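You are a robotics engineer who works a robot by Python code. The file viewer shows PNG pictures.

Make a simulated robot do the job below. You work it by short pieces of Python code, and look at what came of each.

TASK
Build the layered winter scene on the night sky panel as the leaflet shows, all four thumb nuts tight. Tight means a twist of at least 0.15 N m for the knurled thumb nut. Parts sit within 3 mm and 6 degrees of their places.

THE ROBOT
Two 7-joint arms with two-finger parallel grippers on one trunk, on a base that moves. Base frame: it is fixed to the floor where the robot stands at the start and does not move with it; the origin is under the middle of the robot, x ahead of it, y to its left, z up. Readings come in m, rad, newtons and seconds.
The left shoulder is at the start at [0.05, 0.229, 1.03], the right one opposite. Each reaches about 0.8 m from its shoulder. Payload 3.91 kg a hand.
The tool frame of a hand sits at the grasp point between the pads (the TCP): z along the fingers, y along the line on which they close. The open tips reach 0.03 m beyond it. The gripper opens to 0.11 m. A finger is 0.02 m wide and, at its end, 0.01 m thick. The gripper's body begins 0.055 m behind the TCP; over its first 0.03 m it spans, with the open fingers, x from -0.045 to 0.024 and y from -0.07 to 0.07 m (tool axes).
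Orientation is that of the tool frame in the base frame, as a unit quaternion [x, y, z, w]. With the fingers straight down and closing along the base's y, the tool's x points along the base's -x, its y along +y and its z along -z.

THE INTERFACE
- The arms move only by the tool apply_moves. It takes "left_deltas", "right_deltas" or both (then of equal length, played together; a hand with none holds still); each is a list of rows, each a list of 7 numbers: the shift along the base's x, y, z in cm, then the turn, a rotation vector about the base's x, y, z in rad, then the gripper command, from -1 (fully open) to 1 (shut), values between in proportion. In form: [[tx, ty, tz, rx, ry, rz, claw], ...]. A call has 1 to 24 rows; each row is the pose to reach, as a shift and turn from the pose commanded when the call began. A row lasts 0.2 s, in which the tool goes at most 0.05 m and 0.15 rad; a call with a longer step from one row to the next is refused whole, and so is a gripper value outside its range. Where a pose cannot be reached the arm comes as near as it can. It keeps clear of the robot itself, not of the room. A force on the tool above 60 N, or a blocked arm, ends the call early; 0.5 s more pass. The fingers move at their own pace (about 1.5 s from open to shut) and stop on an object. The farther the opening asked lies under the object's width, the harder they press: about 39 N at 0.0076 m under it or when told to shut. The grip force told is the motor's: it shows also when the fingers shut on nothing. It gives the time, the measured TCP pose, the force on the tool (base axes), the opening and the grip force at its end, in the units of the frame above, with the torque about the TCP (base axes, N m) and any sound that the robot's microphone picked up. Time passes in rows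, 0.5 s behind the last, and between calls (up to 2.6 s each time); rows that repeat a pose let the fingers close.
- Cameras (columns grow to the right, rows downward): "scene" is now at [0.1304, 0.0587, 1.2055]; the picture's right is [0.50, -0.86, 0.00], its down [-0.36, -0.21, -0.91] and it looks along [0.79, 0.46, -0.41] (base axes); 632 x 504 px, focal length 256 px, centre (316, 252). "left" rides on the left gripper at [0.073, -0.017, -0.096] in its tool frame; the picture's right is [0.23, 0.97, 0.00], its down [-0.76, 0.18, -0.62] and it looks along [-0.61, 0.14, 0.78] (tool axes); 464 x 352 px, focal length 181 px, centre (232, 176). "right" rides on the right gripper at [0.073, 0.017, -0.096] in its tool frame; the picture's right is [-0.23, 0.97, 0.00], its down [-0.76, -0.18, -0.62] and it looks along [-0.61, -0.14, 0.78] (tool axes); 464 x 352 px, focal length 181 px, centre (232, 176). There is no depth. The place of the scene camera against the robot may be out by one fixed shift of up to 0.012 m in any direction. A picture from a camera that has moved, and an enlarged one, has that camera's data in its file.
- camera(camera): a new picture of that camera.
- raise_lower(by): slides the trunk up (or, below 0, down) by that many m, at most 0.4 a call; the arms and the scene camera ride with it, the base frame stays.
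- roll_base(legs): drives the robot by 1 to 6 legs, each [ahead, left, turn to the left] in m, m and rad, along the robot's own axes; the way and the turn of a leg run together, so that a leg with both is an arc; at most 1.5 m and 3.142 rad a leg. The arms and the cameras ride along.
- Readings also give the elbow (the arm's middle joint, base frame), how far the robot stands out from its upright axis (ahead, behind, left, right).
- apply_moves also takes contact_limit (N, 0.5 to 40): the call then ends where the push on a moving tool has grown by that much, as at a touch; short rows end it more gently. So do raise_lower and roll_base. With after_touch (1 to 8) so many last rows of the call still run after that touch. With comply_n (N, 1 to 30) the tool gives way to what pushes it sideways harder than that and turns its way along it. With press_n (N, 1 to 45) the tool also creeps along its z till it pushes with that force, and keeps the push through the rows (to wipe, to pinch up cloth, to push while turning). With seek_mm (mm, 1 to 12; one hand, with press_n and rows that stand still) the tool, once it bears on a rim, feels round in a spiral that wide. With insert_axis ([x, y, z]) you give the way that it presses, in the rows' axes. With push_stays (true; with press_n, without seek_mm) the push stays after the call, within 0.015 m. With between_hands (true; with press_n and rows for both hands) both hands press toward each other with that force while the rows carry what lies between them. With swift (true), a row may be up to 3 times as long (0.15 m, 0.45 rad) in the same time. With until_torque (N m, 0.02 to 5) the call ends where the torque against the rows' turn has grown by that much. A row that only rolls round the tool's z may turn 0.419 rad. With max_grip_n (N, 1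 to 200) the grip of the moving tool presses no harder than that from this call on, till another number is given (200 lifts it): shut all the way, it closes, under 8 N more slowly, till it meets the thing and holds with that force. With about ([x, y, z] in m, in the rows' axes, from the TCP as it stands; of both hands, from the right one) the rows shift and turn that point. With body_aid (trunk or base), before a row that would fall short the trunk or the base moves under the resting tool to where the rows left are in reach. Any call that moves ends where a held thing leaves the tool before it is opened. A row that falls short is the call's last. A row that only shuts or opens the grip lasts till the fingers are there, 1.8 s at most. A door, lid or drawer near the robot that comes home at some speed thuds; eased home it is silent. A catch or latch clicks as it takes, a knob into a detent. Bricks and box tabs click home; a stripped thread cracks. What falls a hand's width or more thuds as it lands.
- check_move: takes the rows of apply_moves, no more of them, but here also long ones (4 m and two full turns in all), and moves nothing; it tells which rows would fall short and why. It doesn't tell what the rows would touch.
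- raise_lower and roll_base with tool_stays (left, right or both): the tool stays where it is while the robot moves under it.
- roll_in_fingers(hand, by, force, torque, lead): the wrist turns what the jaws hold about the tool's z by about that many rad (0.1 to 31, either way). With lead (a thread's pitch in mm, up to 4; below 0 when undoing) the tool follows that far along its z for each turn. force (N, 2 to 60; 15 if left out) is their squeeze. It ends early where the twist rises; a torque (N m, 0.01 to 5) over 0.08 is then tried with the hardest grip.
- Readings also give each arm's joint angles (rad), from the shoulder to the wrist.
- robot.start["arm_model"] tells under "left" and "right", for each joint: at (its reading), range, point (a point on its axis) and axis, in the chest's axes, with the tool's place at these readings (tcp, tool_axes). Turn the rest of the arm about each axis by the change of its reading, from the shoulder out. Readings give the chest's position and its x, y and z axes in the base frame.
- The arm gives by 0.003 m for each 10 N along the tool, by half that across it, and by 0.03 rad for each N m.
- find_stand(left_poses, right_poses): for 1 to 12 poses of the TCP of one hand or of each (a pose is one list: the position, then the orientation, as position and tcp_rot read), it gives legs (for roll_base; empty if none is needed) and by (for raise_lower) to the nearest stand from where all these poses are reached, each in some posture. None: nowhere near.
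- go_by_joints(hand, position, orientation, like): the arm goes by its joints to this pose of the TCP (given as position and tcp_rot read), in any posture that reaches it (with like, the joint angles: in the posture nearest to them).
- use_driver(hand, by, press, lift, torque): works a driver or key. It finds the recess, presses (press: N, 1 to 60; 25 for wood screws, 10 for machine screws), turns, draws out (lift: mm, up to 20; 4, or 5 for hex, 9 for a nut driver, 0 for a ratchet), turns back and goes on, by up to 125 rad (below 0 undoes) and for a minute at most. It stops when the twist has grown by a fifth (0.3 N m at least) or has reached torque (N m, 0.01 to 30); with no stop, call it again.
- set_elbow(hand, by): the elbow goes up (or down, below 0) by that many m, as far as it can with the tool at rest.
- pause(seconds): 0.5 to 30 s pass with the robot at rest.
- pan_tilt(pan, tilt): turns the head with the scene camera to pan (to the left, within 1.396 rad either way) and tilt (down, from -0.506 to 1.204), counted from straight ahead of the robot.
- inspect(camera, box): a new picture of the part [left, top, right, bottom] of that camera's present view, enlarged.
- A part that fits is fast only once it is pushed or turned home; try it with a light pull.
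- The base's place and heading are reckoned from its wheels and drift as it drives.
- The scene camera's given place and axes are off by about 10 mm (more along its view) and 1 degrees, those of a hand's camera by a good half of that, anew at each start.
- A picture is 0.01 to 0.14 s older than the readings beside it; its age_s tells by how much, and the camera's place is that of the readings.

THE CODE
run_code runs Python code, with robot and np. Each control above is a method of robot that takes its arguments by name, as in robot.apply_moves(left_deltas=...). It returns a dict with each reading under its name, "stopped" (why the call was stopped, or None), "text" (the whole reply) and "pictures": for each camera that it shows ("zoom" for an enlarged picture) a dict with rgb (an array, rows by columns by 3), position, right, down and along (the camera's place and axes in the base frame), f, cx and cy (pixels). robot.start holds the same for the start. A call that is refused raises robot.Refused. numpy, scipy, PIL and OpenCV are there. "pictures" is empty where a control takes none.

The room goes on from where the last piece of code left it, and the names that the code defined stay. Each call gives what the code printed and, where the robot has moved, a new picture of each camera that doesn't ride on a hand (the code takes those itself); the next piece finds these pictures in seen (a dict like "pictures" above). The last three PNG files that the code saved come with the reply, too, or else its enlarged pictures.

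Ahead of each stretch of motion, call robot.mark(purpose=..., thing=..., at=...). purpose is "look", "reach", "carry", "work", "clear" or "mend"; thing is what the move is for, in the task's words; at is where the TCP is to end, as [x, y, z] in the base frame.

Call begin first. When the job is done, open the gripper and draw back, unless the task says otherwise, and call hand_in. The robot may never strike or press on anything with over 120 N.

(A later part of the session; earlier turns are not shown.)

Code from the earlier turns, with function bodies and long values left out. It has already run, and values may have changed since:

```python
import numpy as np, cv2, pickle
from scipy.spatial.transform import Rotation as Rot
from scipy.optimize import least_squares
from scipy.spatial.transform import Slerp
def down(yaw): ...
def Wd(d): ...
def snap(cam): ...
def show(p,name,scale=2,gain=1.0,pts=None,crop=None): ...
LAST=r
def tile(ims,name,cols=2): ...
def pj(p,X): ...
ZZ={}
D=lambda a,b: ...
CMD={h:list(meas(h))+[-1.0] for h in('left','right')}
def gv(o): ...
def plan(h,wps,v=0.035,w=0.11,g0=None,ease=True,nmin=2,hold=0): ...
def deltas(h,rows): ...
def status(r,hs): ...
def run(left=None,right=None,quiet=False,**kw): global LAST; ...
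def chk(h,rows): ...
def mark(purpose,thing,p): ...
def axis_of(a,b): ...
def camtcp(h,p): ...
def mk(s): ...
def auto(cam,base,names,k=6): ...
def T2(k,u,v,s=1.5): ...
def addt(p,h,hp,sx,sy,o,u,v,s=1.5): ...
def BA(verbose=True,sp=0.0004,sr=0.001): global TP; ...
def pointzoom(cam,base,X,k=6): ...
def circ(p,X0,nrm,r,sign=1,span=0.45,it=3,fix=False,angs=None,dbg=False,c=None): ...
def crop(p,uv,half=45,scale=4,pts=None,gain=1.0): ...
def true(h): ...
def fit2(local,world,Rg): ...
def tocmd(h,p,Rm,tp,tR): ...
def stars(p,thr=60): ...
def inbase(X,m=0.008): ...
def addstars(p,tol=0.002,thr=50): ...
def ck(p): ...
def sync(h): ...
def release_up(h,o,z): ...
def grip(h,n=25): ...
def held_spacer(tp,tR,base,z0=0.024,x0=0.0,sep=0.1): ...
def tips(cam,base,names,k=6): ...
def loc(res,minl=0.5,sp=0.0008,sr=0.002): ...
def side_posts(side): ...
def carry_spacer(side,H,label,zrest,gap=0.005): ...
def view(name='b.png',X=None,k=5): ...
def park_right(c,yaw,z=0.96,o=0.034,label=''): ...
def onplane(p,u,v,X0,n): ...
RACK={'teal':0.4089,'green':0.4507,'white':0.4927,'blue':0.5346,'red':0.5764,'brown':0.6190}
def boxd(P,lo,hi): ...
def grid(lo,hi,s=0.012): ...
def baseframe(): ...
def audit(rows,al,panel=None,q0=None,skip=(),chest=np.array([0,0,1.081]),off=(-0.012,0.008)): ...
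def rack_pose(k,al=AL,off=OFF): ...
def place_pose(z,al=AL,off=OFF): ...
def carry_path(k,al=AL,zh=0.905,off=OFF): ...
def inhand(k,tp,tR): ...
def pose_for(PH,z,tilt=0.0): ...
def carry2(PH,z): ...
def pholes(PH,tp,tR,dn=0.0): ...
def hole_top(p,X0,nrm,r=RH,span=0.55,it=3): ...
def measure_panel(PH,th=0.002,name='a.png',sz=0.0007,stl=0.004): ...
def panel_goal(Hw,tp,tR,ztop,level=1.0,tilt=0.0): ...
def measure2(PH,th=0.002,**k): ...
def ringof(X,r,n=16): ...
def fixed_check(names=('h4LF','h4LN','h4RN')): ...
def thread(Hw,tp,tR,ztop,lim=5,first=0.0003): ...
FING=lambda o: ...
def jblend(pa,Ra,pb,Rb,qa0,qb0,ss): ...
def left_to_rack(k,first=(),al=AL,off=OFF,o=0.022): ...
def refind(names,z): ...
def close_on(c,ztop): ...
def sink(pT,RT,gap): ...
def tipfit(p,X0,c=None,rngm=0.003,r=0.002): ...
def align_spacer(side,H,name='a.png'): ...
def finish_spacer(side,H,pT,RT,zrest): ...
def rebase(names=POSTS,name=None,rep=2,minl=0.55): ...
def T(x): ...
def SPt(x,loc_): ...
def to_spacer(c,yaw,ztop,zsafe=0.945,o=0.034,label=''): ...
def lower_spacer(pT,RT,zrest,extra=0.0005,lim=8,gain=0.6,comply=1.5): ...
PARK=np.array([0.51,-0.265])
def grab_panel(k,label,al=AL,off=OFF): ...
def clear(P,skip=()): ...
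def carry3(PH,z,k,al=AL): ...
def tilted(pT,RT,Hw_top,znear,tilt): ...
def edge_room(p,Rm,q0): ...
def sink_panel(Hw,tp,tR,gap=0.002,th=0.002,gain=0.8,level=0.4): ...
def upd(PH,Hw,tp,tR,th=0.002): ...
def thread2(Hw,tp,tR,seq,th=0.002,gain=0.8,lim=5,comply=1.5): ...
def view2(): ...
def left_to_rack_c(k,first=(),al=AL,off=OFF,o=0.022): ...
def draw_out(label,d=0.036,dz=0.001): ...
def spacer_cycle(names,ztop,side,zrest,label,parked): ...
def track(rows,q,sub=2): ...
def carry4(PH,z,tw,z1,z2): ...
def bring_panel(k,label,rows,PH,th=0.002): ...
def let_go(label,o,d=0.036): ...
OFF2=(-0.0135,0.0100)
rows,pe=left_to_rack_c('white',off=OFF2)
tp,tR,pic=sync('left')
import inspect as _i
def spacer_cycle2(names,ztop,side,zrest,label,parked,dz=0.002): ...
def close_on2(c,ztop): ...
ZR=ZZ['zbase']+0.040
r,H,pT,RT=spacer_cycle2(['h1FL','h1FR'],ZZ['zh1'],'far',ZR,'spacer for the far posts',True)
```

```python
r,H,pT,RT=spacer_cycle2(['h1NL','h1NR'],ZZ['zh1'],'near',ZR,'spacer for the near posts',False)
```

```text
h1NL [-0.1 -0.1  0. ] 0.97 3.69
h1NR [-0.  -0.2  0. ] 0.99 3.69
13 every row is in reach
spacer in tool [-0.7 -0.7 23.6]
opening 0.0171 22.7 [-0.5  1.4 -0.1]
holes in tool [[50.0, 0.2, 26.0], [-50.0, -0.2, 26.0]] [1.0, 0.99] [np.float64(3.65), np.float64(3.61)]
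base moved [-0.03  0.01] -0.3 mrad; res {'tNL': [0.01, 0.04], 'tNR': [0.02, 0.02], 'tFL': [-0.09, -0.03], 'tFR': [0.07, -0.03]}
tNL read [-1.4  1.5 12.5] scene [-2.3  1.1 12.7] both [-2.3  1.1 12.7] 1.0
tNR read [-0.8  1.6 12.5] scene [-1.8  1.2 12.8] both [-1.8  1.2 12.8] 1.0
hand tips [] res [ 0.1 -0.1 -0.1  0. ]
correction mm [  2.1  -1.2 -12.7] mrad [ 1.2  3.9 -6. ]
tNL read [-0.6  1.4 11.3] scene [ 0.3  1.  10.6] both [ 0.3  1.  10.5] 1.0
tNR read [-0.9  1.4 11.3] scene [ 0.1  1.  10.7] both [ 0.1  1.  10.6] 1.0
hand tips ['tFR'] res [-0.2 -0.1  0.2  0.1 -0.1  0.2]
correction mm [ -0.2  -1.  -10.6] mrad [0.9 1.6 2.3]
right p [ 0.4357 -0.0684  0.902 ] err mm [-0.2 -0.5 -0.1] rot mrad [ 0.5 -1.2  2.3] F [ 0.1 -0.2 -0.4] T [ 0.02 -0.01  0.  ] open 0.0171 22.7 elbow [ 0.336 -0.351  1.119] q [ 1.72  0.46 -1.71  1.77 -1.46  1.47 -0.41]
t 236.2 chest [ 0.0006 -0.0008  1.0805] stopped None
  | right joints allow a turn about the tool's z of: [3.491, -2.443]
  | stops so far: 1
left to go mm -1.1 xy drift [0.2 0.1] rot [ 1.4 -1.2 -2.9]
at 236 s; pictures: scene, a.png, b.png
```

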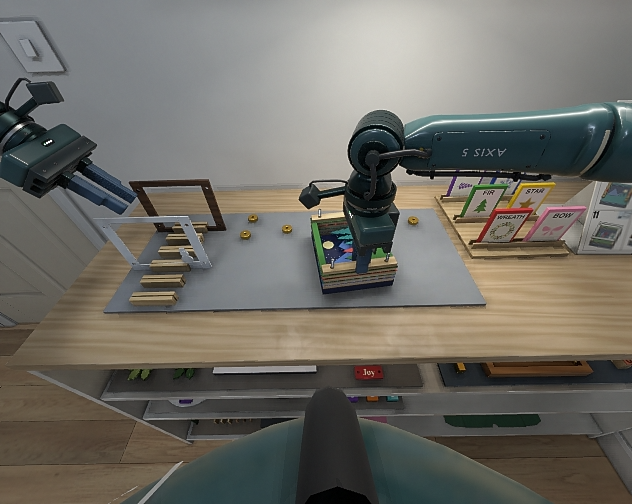

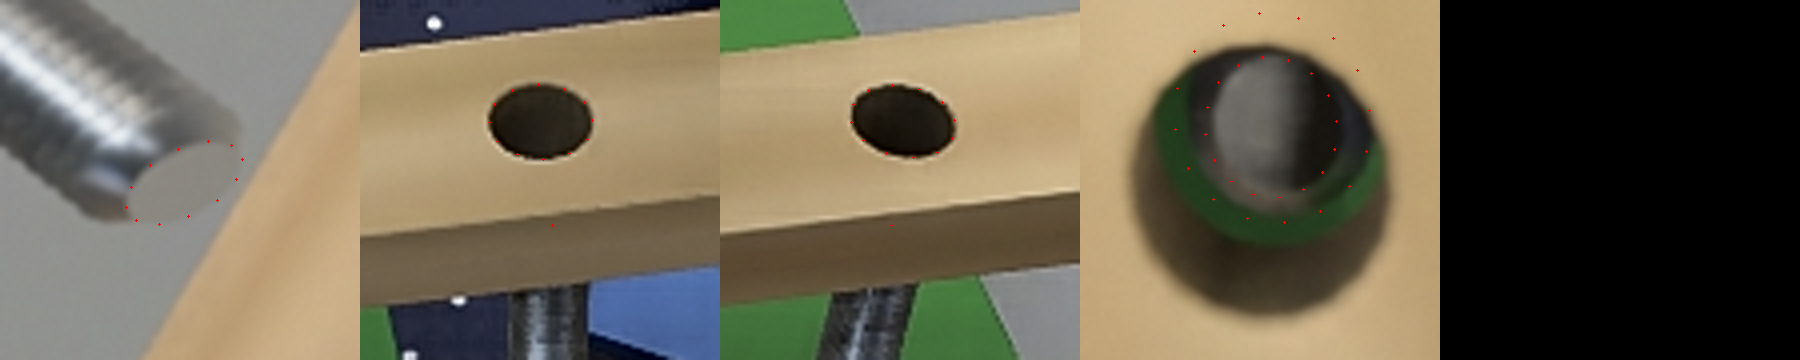

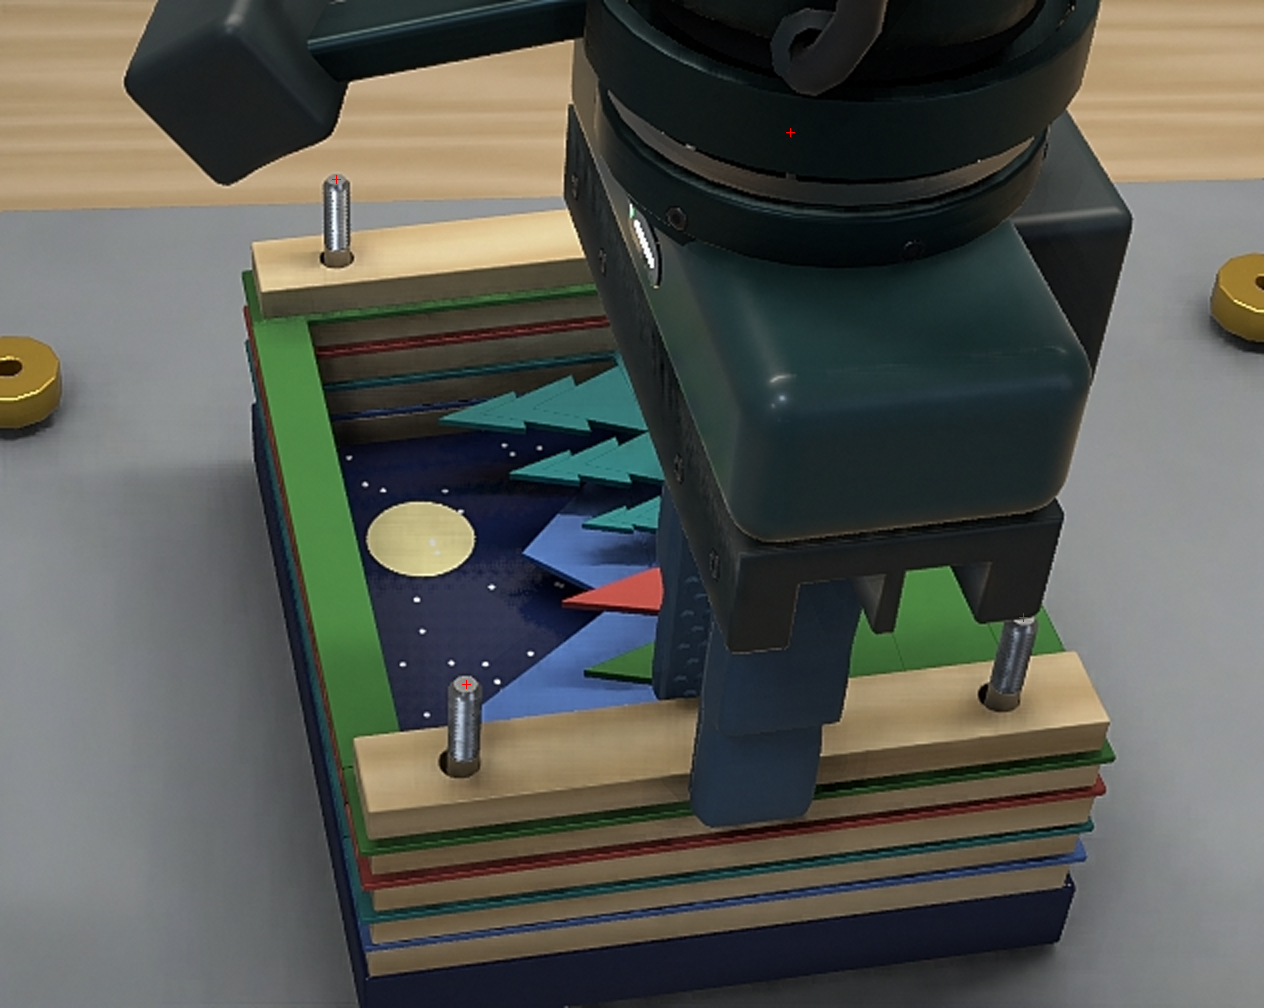

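```python
r=run(right=park_right(PARK,np.radians(101.7),z=0.955,label='spacer for the near posts'),quiet=True); sync('right'); rebase()
view()
S=snap('scene');p=pointzoom('scene',S,np.array([0.54,0.32,0.89]),3);show(p,'a.png',2)
```

```text
base moved [0.04 0.06] -0.1 mrad; res {'tNL': [0.01, 0.04], 'tNR': [-0.0, -0.0], 'tFL': [-0.07, 0.01], 'tFR': [0.07, -0.05]}
at 239 s; pictures: scene, b.png, a.png
```

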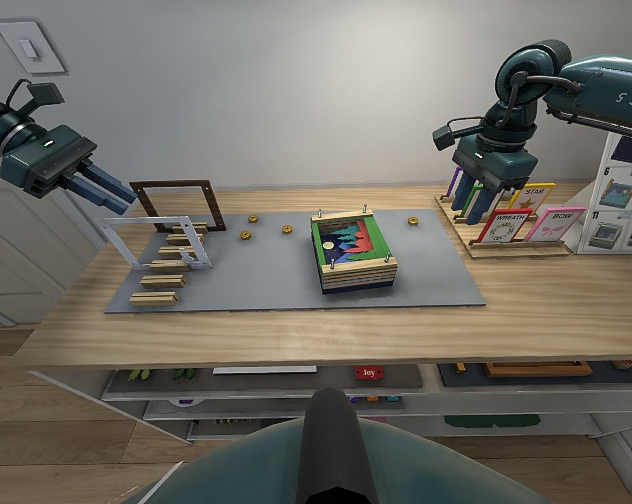

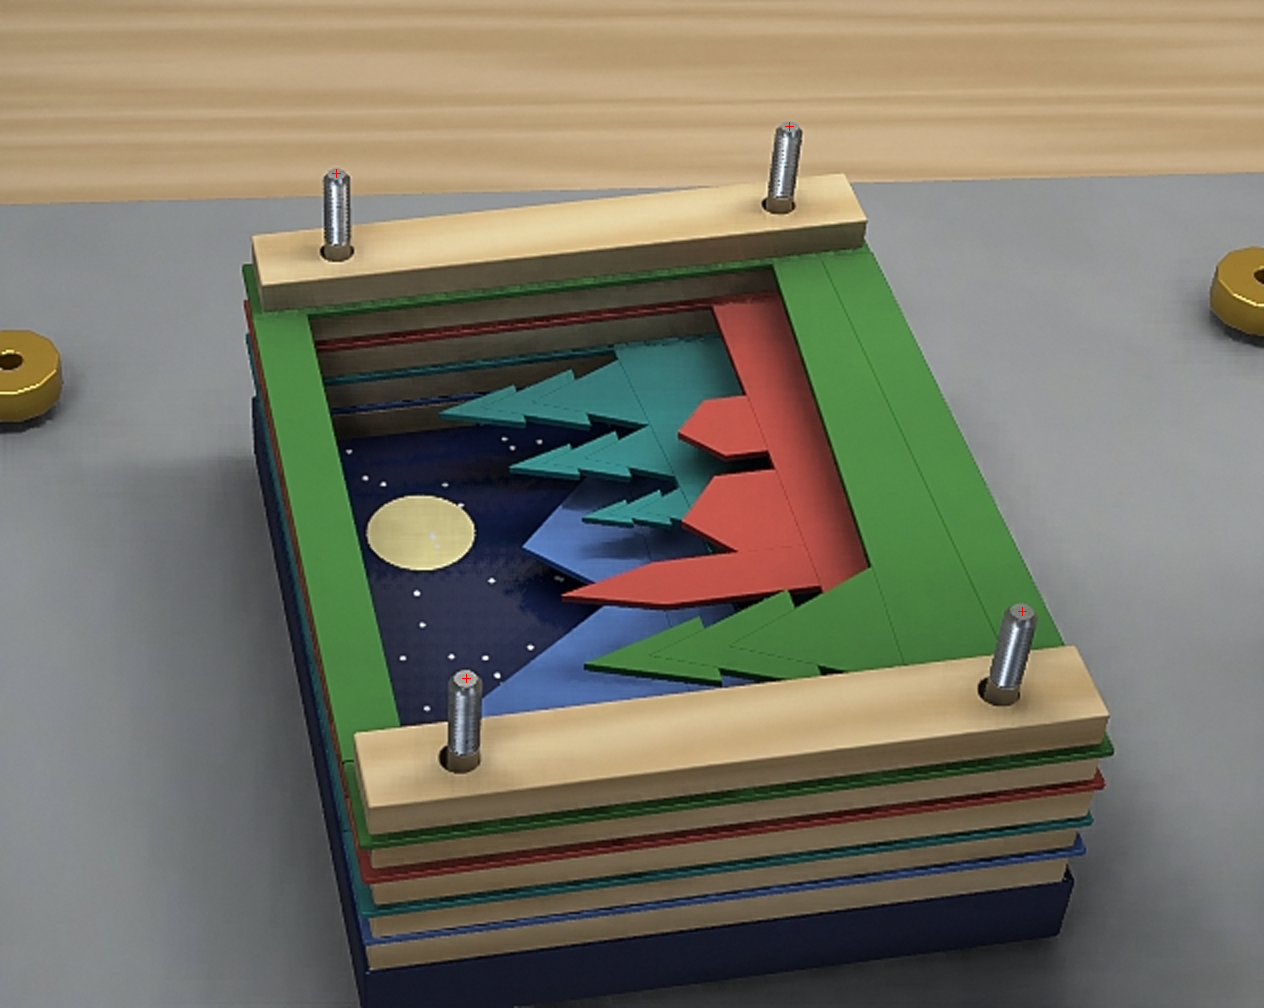

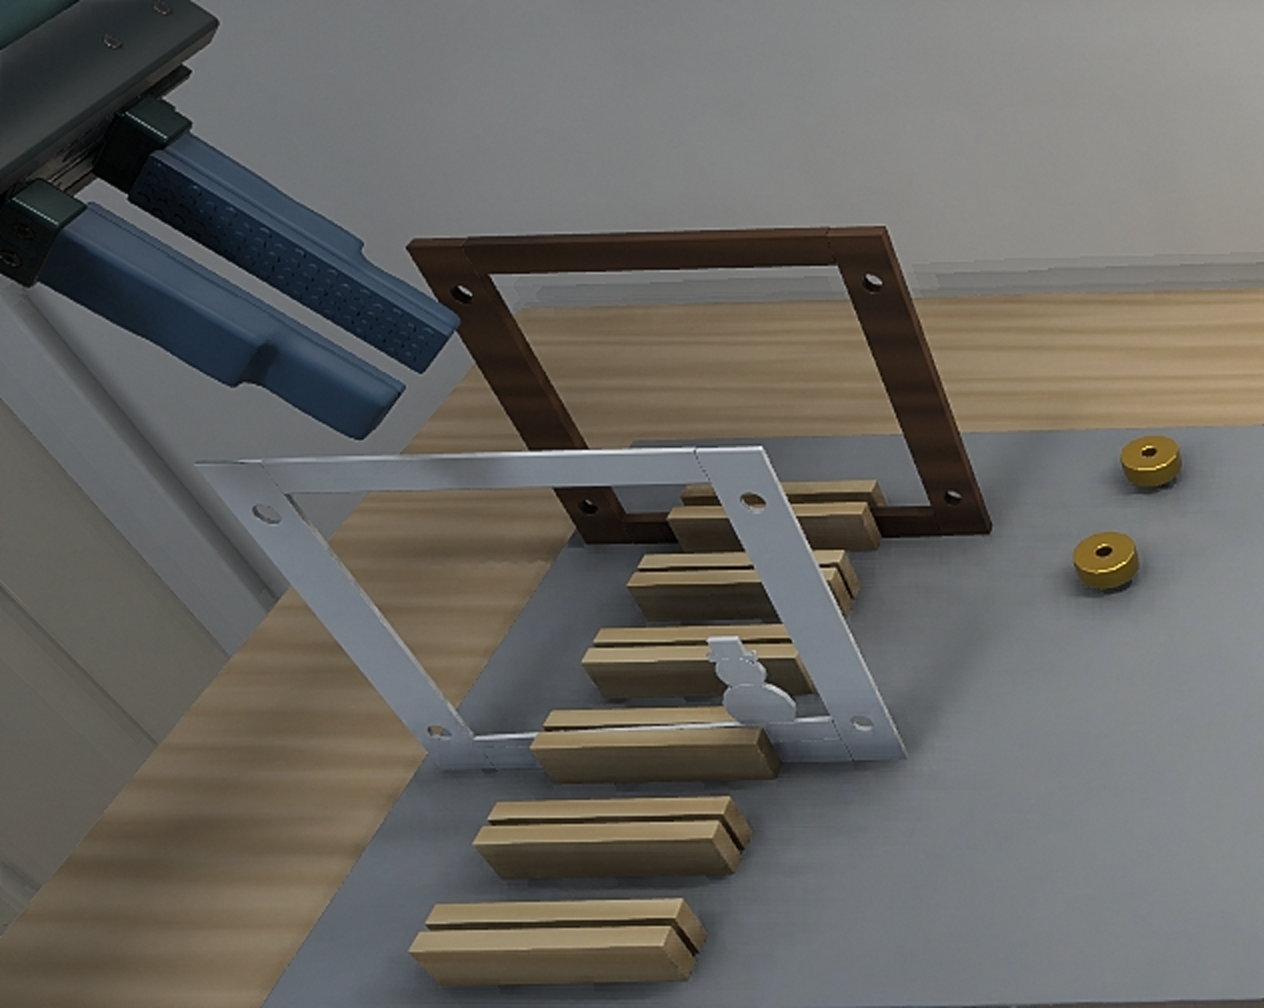

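```python
label='white snowman panel'
PH=grab_panel('white',label,off=OFF2)
rows=carry3(PH,ZZ['ztip']+0.001+0.008,'white')
L=snap('left');show(L,'a.png',2)
```

```text
left p [0.4916 0.336  0.96  ] err mm [-0.9  1.5  1.5] rot mrad [ 6.2 -2.2 -4.5] F [-0.4 -0.1 -0.6] T [-0.02 -0.03  0.  ] open 0.0008 39.1 elbow [0.205 0.488 1.012] q [ 1.06  1.03 -0.7   1.38 -1.23  1.72 -1.21]
t 241.9 chest [ 0.0008 -0.      1.0811] stopped None
  | left joints allow a turn about the tool's z of: [1.745, -4.189]
  | stops so far: 1
off [0.4 0.1 1.6] [ 7.4 -1.7 -5.2]
24 every row is in reach
close: {('panel', 'mat'): (0.0161, 0), ('panel', 'slots'): (0.0021, 0), ('forearm', 'table'): (0.0191, 23), ('panel', 'tNL'): (0.009, 23), ('panel', 'tNR'): (0.009, 23), ('panel', 'tFL'): (0.009, 23), ('panel', 'tFR'): (0.009, 23)} q [ 0.19  0.31 -0.51  2.04 -2.56  0.46  1.41] elbow [0.122 0.314 0.791]
min y of the panel -0.11775107460019593
at 242 s; pictures: scene, a.png
```

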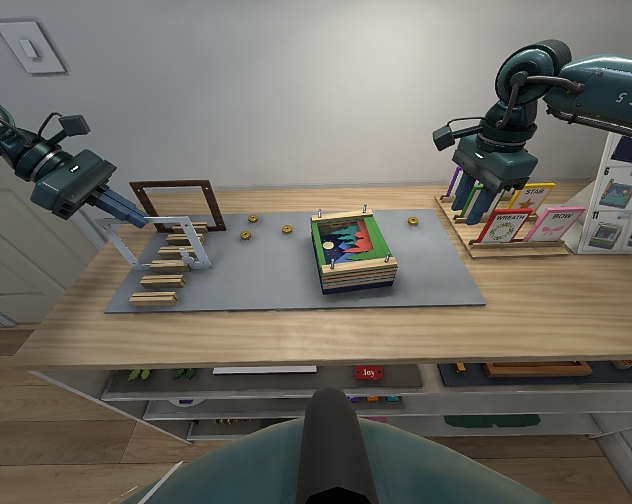

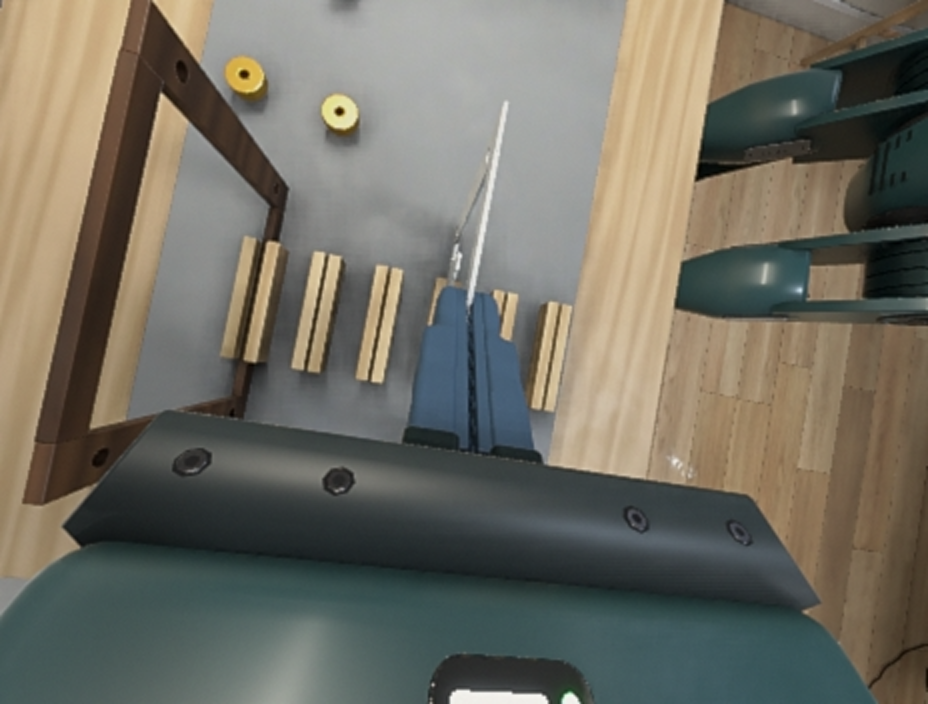

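```python
PH,Hw,tp,tR=bring_panel('white',label,rows,PH,0.002)
```

```text
left p [0.4847 0.0197 0.905 ] err mm [-1.  -0.6 -0.8] rot mrad [0.8 3.1 3.9] F [ 0.6  0.5 -0.1] T [-0.   -0.01  0.  ] open 0.0008 39.5 elbow [0.12  0.311 0.792] q [ 0.17  0.3  -0.5   2.05 -2.56  0.47  1.4 ]
t 247.1 chest [0.0006 0.0004 1.0802] stopped None
  | left joints allow a turn about the tool's z of: [4.887, -1.047]
  | stops so far: 1
inl [1.0, 1.0, 1.0, 1.0] r [3.67, 3.66, 3.66, 3.64]
free [-0.84 -0.26 -0.78  2.53 -0.69 -2.61] res 0.02 | prior [-0.85 -0.26 -0.77  2.52 -0.67 -2.62] res 0.02
  tNL [ 0.94 -0.28  8.79]  free [ 0.95 -0.28  8.78]
  tNR [ 1.17 -0.25  8.78]  free [ 1.18 -0.25  8.77]
  tFL [0.89 0.06 8.48]  free [0.9  0.06 8.48]
  tFR [1.12 0.09 8.48]  free [1.13 0.09 8.47]
at 247 s; pictures: scene, a.png
```

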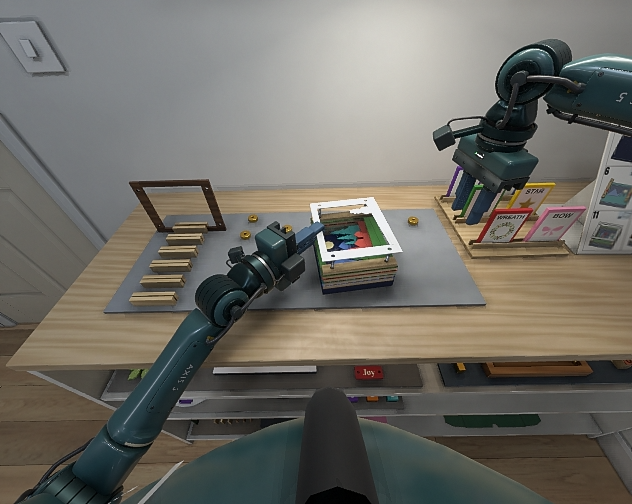

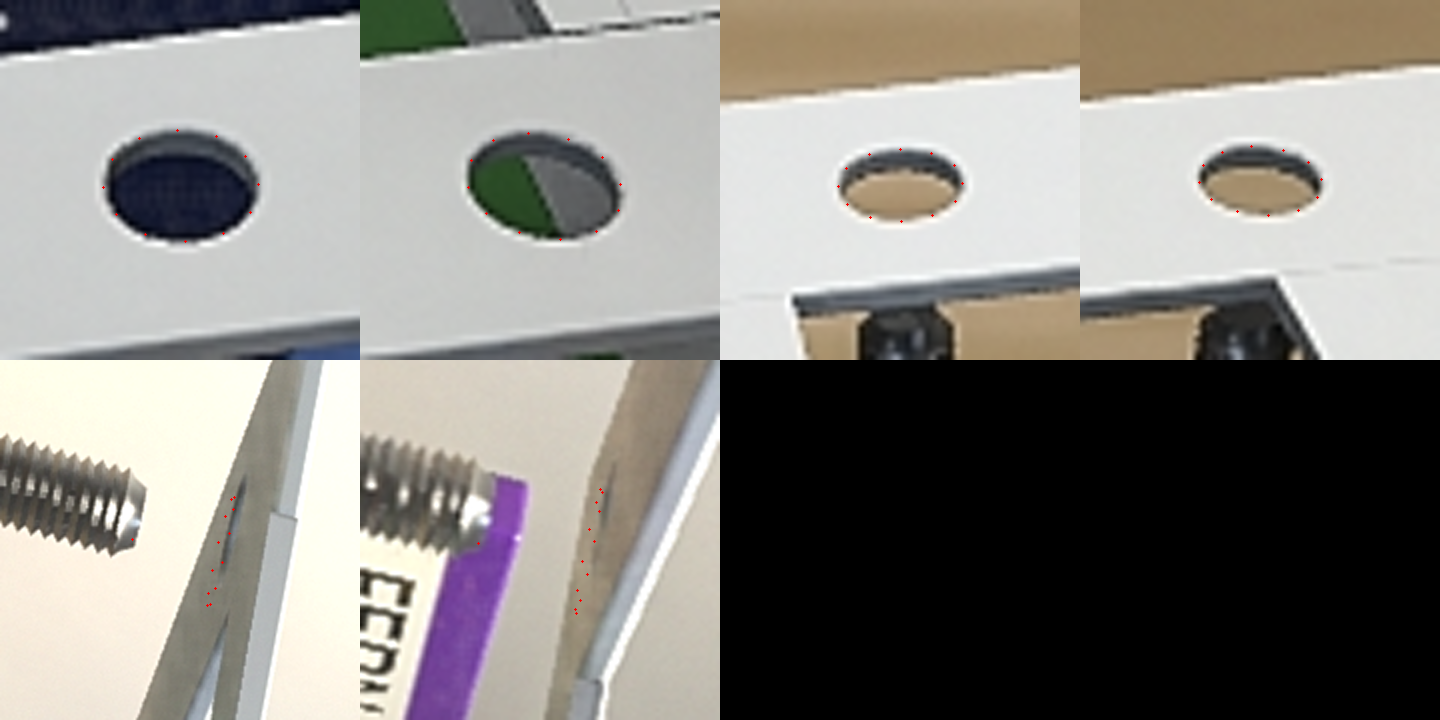

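```python
r=thread2(Hw,tp,tR,[(0.891,0.02),(0.887,0.05)],0.002)
view2()
```

```text
left p [0.4831 0.019  0.8883] err mm [-3.4 -1.4  0.1] rot mrad [ 4.1 -4.2 -2.5] F [ 0.1 -0.8  0.2] T [ 0.07  0.04 -0.02] open 0.0008 38.9 elbow [0.115 0.313 0.79 ] q [ 0.16  0.31 -0.52  2.03 -2.57  0.47  1.37]
t 248.5 chest [0.0005 0.0003 1.0803] stopped None
  | left joints allow a turn about the tool's z of: [4.712, -1.047]
  | stops so far: 1
left to go [-1.2 -0.6  0.4] rot [ 2.4 -1.6  1.9]
at 249 s; pictures: scene, b.png, a.png
```

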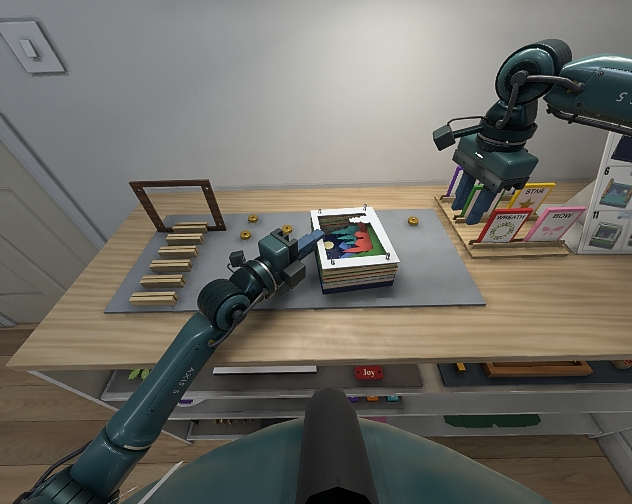

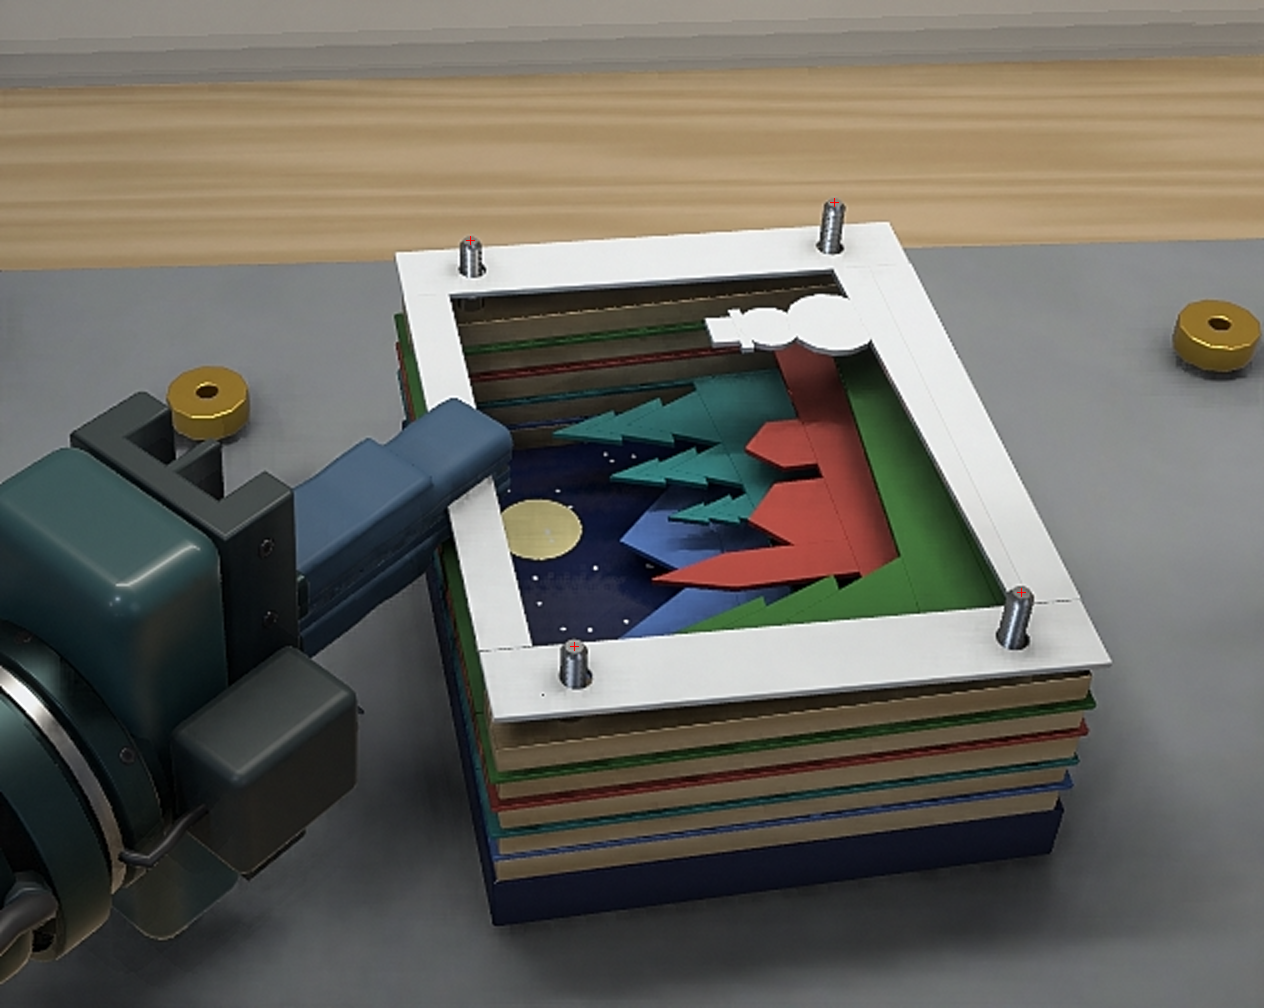

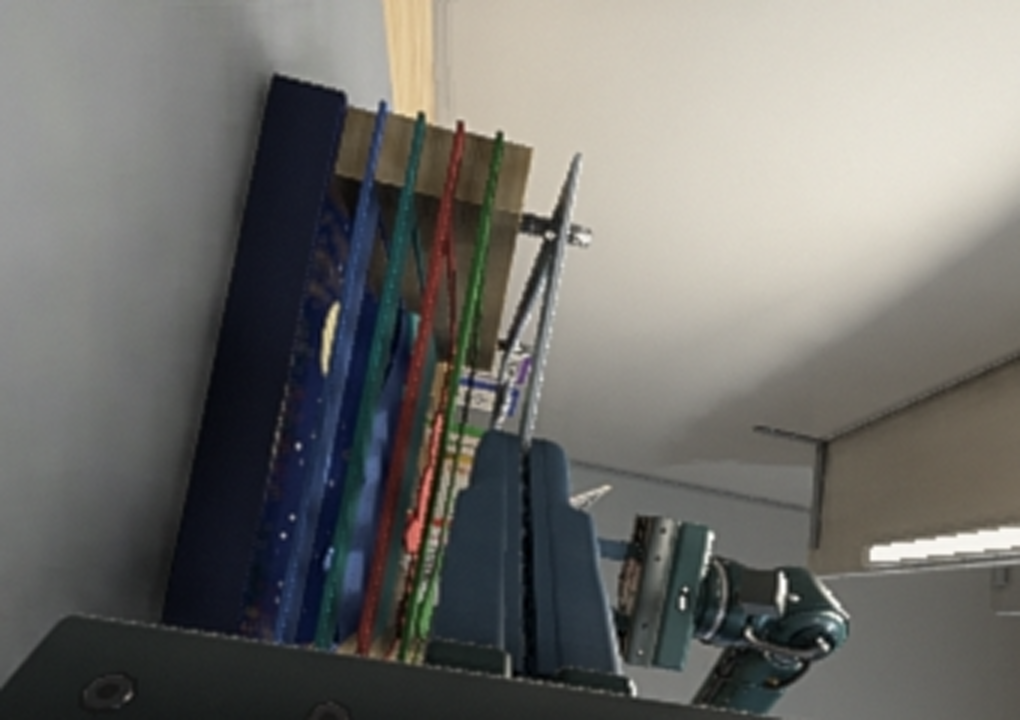

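```python
r=let_go(label,0.010);sync('left');view2();rebase()
```

```text
base moved [-0.16 -0.06] 0.2 mrad; res {'tNL': [0.03, 0.02], 'tNR': [0.02, 0.01], 'tFL': [-0.06, -0.02]}
at 250 s; pictures: scene, b.png, a.png
```

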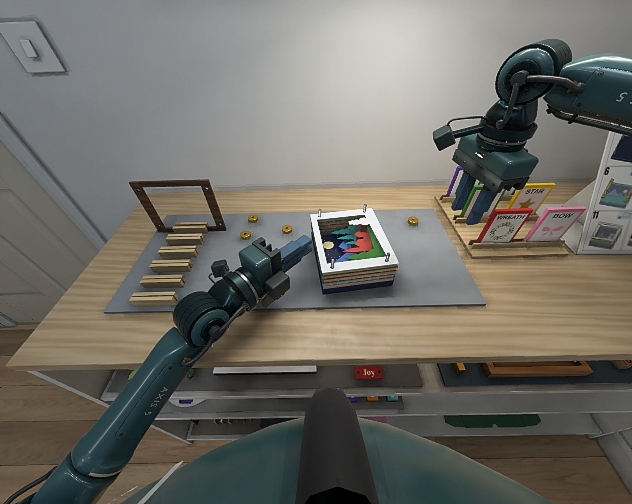

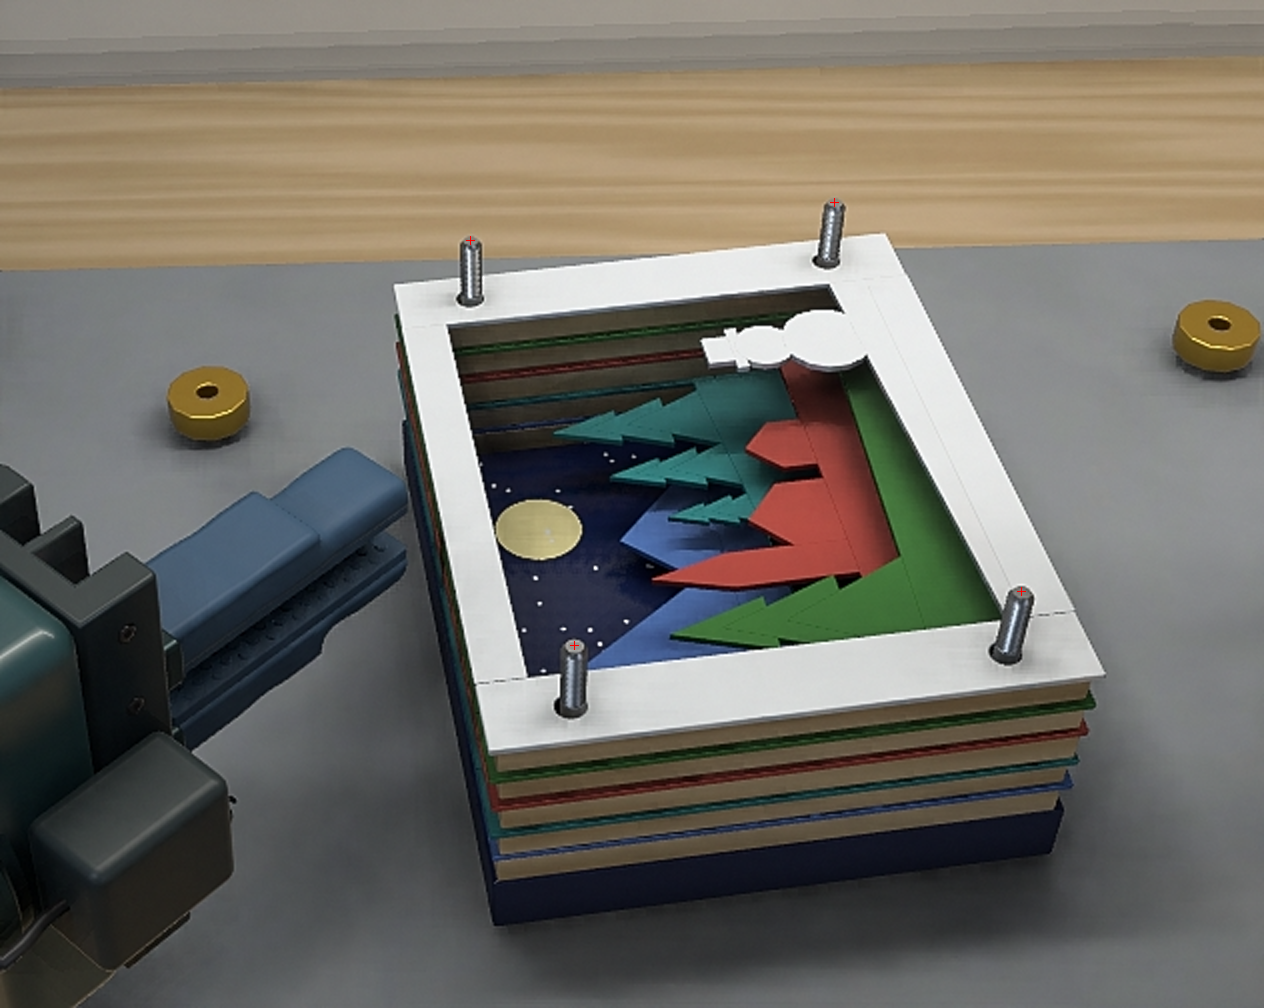

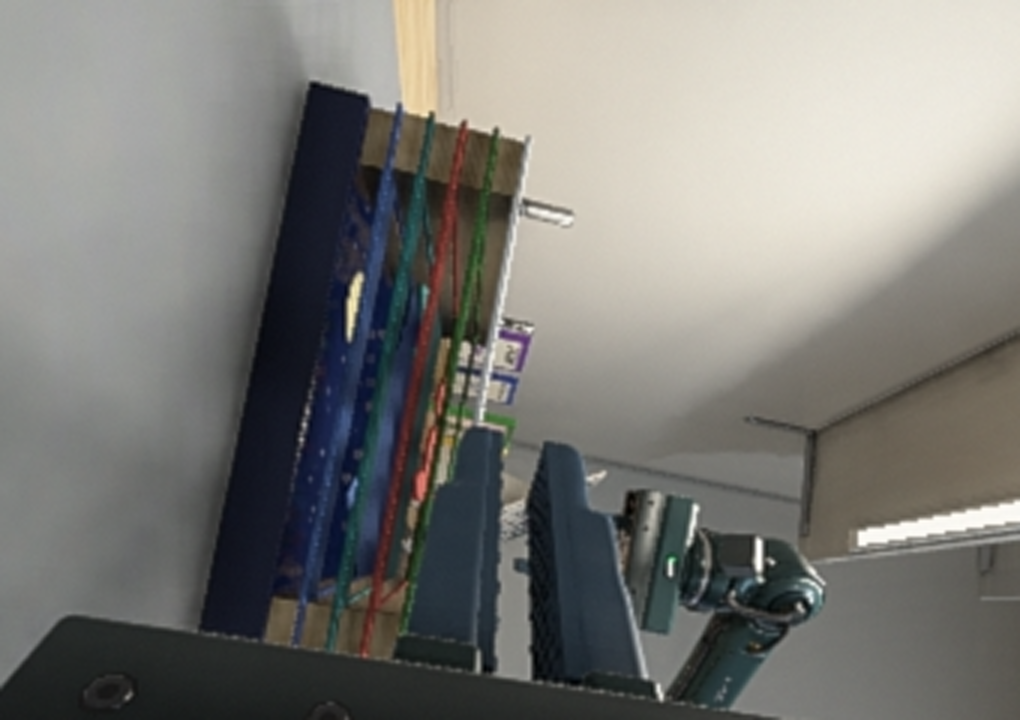

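```python
S=snap('scene');ims=[];obs=[]
nrm=np.array([-1.,0,0])
H0={n:np.array([0.6165,0.321+sy*0.075,0.9487-0.0695+sz*0.05]) for n,(sy,sz) in dict(TL=(1,1),TR=(-1,1),BL=(1,-1),BR=(-1,-1)).items()}
for n,X in H0.items():
    p=pointzoom('scene',S,X);a=hole_top(p,X,nrm);obs.append((p,a));print(n,((a['X']-X)*1000).round(2),round(a['inl'],2),round(a['r']*1000,2));ims.append(crop(p,a['uv'],30,6,a['ring'],2.0))
for X in ([0.619,0.321-0.0845,0.9487],[0.619,0.321+0.0845,0.9487]):
    X=np.array(X);p=pointzoom('scene',S,X);ims.append(crop(p,pj(p,X),30,6,pj(p,[X+[-0.0025,0,0],X+[0.0025,0,0]]),2.0))
tile(ims,'a.png',3)
q0=np.array(LAST['left_joint angles'])
for al_ in (20,25,30,35):
  for o0 in (-0.008,0.005):
    al=np.radians(al_);pg,Rg=rack_pose('brown',al,(o0,0.010));w=pg-0.19*Rg[:,2]
    PHb=inhand('brown',pg,Rg);pp,Rp=pose_for(PHb,0.889,0.06)
    print(al_,o0,'reach',round(np.linalg.norm(w-[0.05,0.229,1.081]),4),round(np.linalg.norm(w+[0,0,0.05]-[0.05,0.229,1.081]),4),pp.round(3),edge_room(pp,Rp,q0))
```

```text
TL [ 0.    1.31 -1.46] 0.81 3.72
TR [ 0.    0.64 -0.86] 0.64 3.65
BL [ 0.    1.34 -1.6 ] 0.82 3.66
BR [ 0.    0.61 -0.96] 0.6 3.72
20 -0.008 reach 0.5945 0.6013 [0.491 0.019 0.894] (array([ 0.2978,  0.3334, -0.4236,  1.8604, -1.7449,  0.7086,  0.7104]), 0.0539, 0.0168, array([0.154, 0.323, 0.804]))
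20 0.005 reach 0.5911 0.5979 [0.504 0.021 0.894] (array([ 0.3215,  0.3038, -0.3997,  1.8112, -1.7289,  0.7403,  0.6768]), 0.0503, 0.0168, array([0.162, 0.314, 0.804]))
25 -0.008 reach 0.5982 0.6044 [0.491 0.019 0.894] (array([ 0.3221,  0.428 , -0.5426,  1.9094, -1.8777,  0.5233,  0.8967]), 0.0611, 0.0166, array([0.157, 0.348, 0.815]))
25 0.005 reach 0.5946 0.6008 [0.504 0.021 0.894] (array([ 0.333 ,  0.3854, -0.5031,  1.862 , -1.8426,  0.5677,  0.836 ]), 0.0565, 0.0166, array([0.162, 0.337, 0.812]))
30 -0.008 reach 0.6021 0.6077 [0.491 0.019 0.894] (array([ 0.3491,  0.4897, -0.6433,  1.9522, -2.1657,  0.3957,  1.2129]), 0.0669, 0.0163, array([0.161, 0.364, 0.824]))
30 0.005 reach 0.5981 0.6037 [0.504 0.021 0.894] (array([ 0.3812,  0.4826, -0.6446,  1.9064, -2.1006,  0.3931,  1.1591]), 0.0646, 0.0163, array([0.169, 0.362, 0.827]))
35 -0.008 reach 0.6061 0.6109 [0.491 0.019 0.894] (array([ 0.2666,  0.3973, -0.5706,  1.9882, -2.3935,  0.4485,  1.3214]), 0.0646, 0.0161, array([0.143, 0.339, 0.806]))
35 0.005 reach 0.6019 0.6067 [0.504 0.021 0.894] (array([ 0.3076,  0.4041, -0.5822,  1.944 , -2.353 ,  0.4326,  1.3052]), 0.0618, 0.0161, array([0.154, 0.341, 0.81 ]))
at 250 s; pictures: a.png
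```

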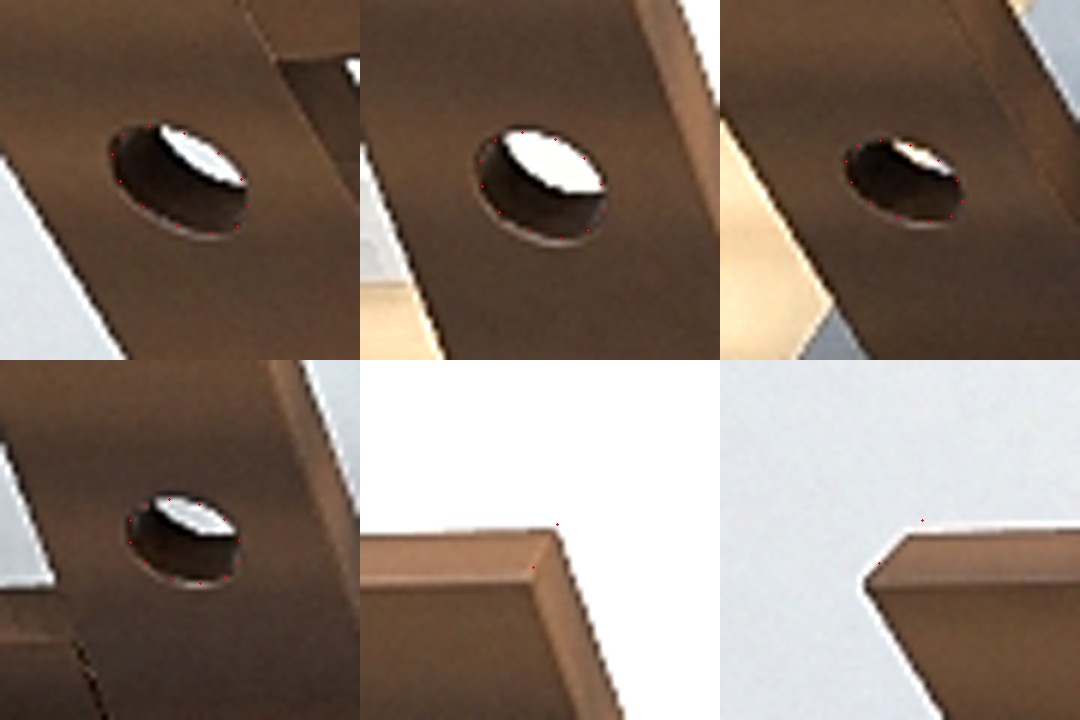

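```python
def fitframe(x):
    return np.concatenate([pj(p,H0[n]+x)-a['uv'] for (p,a),n in zip(obs,H0)])
so=least_squares(fitframe,np.zeros(3),x_scale=1e-3);print(so.x*1000,so.fun.round(2))
RACK['brown']=0.6165+so.x[0]+0.003;print(RACK['brown'])
ALB=np.radians(30);OFFB=(-0.008,0.010)
rows,pe=left_to_rack_c('brown',al=ALB,off=OFFB,o=0.026)
print(track(rows,np.array(LAST['left_joint angles'])))
```

```text
[-1.2423  0.1413 -0.3571] [-0.04 -0.85 -0.1   0.58  0.22 -0.46 -0.07  0.76]
0.618257704702983
close: {} q [ 1.61  0.46 -0.87  0.32 -1.71  1.88 -1.62] elbow [0.333 0.354 1.105]
rows 23 finger clearance 0.0228 every row is in reach
(array([ 1.6154,  0.4694, -0.9198,  0.3245, -1.6658,  1.877 , -1.6239]), np.float64(0.20869692675778062))
at 250 s; pictures: scene
```

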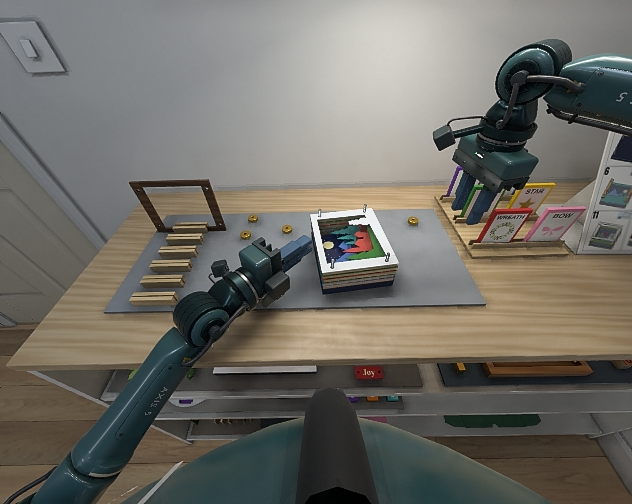

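```python
RACK['brown']=0.618;OFFB=(-0.002,0.010)
pg,Rg=rack_pose('brown',ALB,OFFB);sync('left');p_,R_,g_=CMD['left'];o=0.026
sl=Slerp([0,1],Rot.from_matrix([Rg,R_]));S_=lambda s:sl(s).as_matrix()
w=[(np.array([p_[0],p_[1],0.945]),R_,g_),(np.array([0.475,0.065,1.015]),S_(0.76),gv(o)),(np.array([0.52,0.135,1.045]),S_(0.35),gv(o)),(np.array([0.575,0.25,1.03]),S_(0.03),gv(o)),(np.array([0.614,0.318,1.006]),Rg,gv(o)),(pg+[0,0,0.03],Rg,gv(o)),(pg,Rg,gv(o))]
for v,ww in((0.04,0.13),(0.044,0.14),(0.048,0.147)):
    rows=plan('left',w,v=v,w=ww)
    if len(rows)<=24: break
audit(rows,ALB);t=chk('left',rows);print(len(rows),t,track(rows,np.array(LAST['left_joint angles'])))
print([round(float(min(d.min() for d in clear(p+FING(0.055*(1-g))@Rm.T).values())),4) for p,Rm,g in rows])
print([p.round(3).tolist() for p,_,_ in rows[-6:]])
```

```text
close: {} q [ 1.46  0.52 -0.84  0.53 -1.68  1.82 -1.54] elbow [0.326 0.37  1.065]
24 every row is in reach (array([ 1.4735,  0.5286, -0.8888,  0.5274, -1.6337,  1.8123, -1.5359]), np.float64(0.25732805478641363))
[0.0546, 0.0572, 0.0672, 0.0802, 0.0945, 0.1096, 0.1235, 0.1312, 0.1349, 0.1398, 0.1458, 0.1511, 0.1452, 0.1392, 0.1222, 0.1041, 0.0848, 0.0677, 0.0558, 0.0464, 0.0344, 0.0187, 0.0099, 0.0098]
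[[0.569, 0.237, 1.032], [0.582, 0.262, 1.026], [0.6, 0.294, 1.015], [0.616, 0.321, 0.997], [0.618, 0.323, 0.971], [0.618, 0.323, 0.958]]
at 250 s; pictures: scene
```

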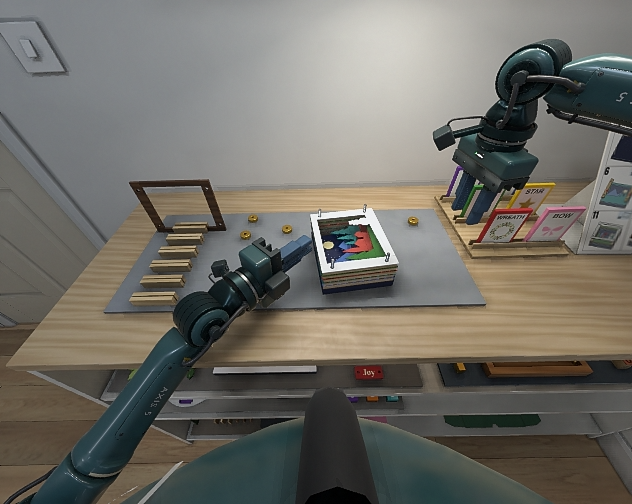

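```python
label='brown frame'
w2=w[:-2]+[(pg+[0,0,0.033],Rg,gv(o))]
for v,ww in((0.04,0.13),(0.044,0.14),(0.048,0.147)):
    rows=plan('left',w2,v=v,w=ww)
    if len(rows)<=24: break
assert 'every' in chk('left',rows)
mark('reach',label,pg)
r=run(left=rows);tp,tR,L=sync('left');print((tp-rows[-1][0])*1000)
C=[np.array([RACK['brown']+dx,y,0.9485]) for dx in(-0.003,0.003) for y in np.linspace(0.2365,0.33,8)]
p=pointzoom('left',L,np.array([0.618,0.29,0.9485]),2);show(p,'a.png',2,gain=1.3,pts=pj(p,C))
```

```text
left p [0.6165 0.3221 0.9902] err mm [-1.5 -0.9 -1.3] rot mrad [ 3.8 -0.5 -6.1] F [-0.3 -0.1  0.2] T [0.03 0.01 0.03] open 0.0256 0.0 elbow [0.328 0.368 1.085] q [ 1.54  0.52 -0.91  0.52 -1.62  1.86 -1.52]
t 255.4 chest [ 0.0011 -0.0006  1.0807] stopped None
  | left joints allow a turn about the tool's z of: [1.396, -4.538]
  | stops so far: 1
[-1.185  -0.7851 -2.0064]
at 255 s; pictures: scene, a.png
```

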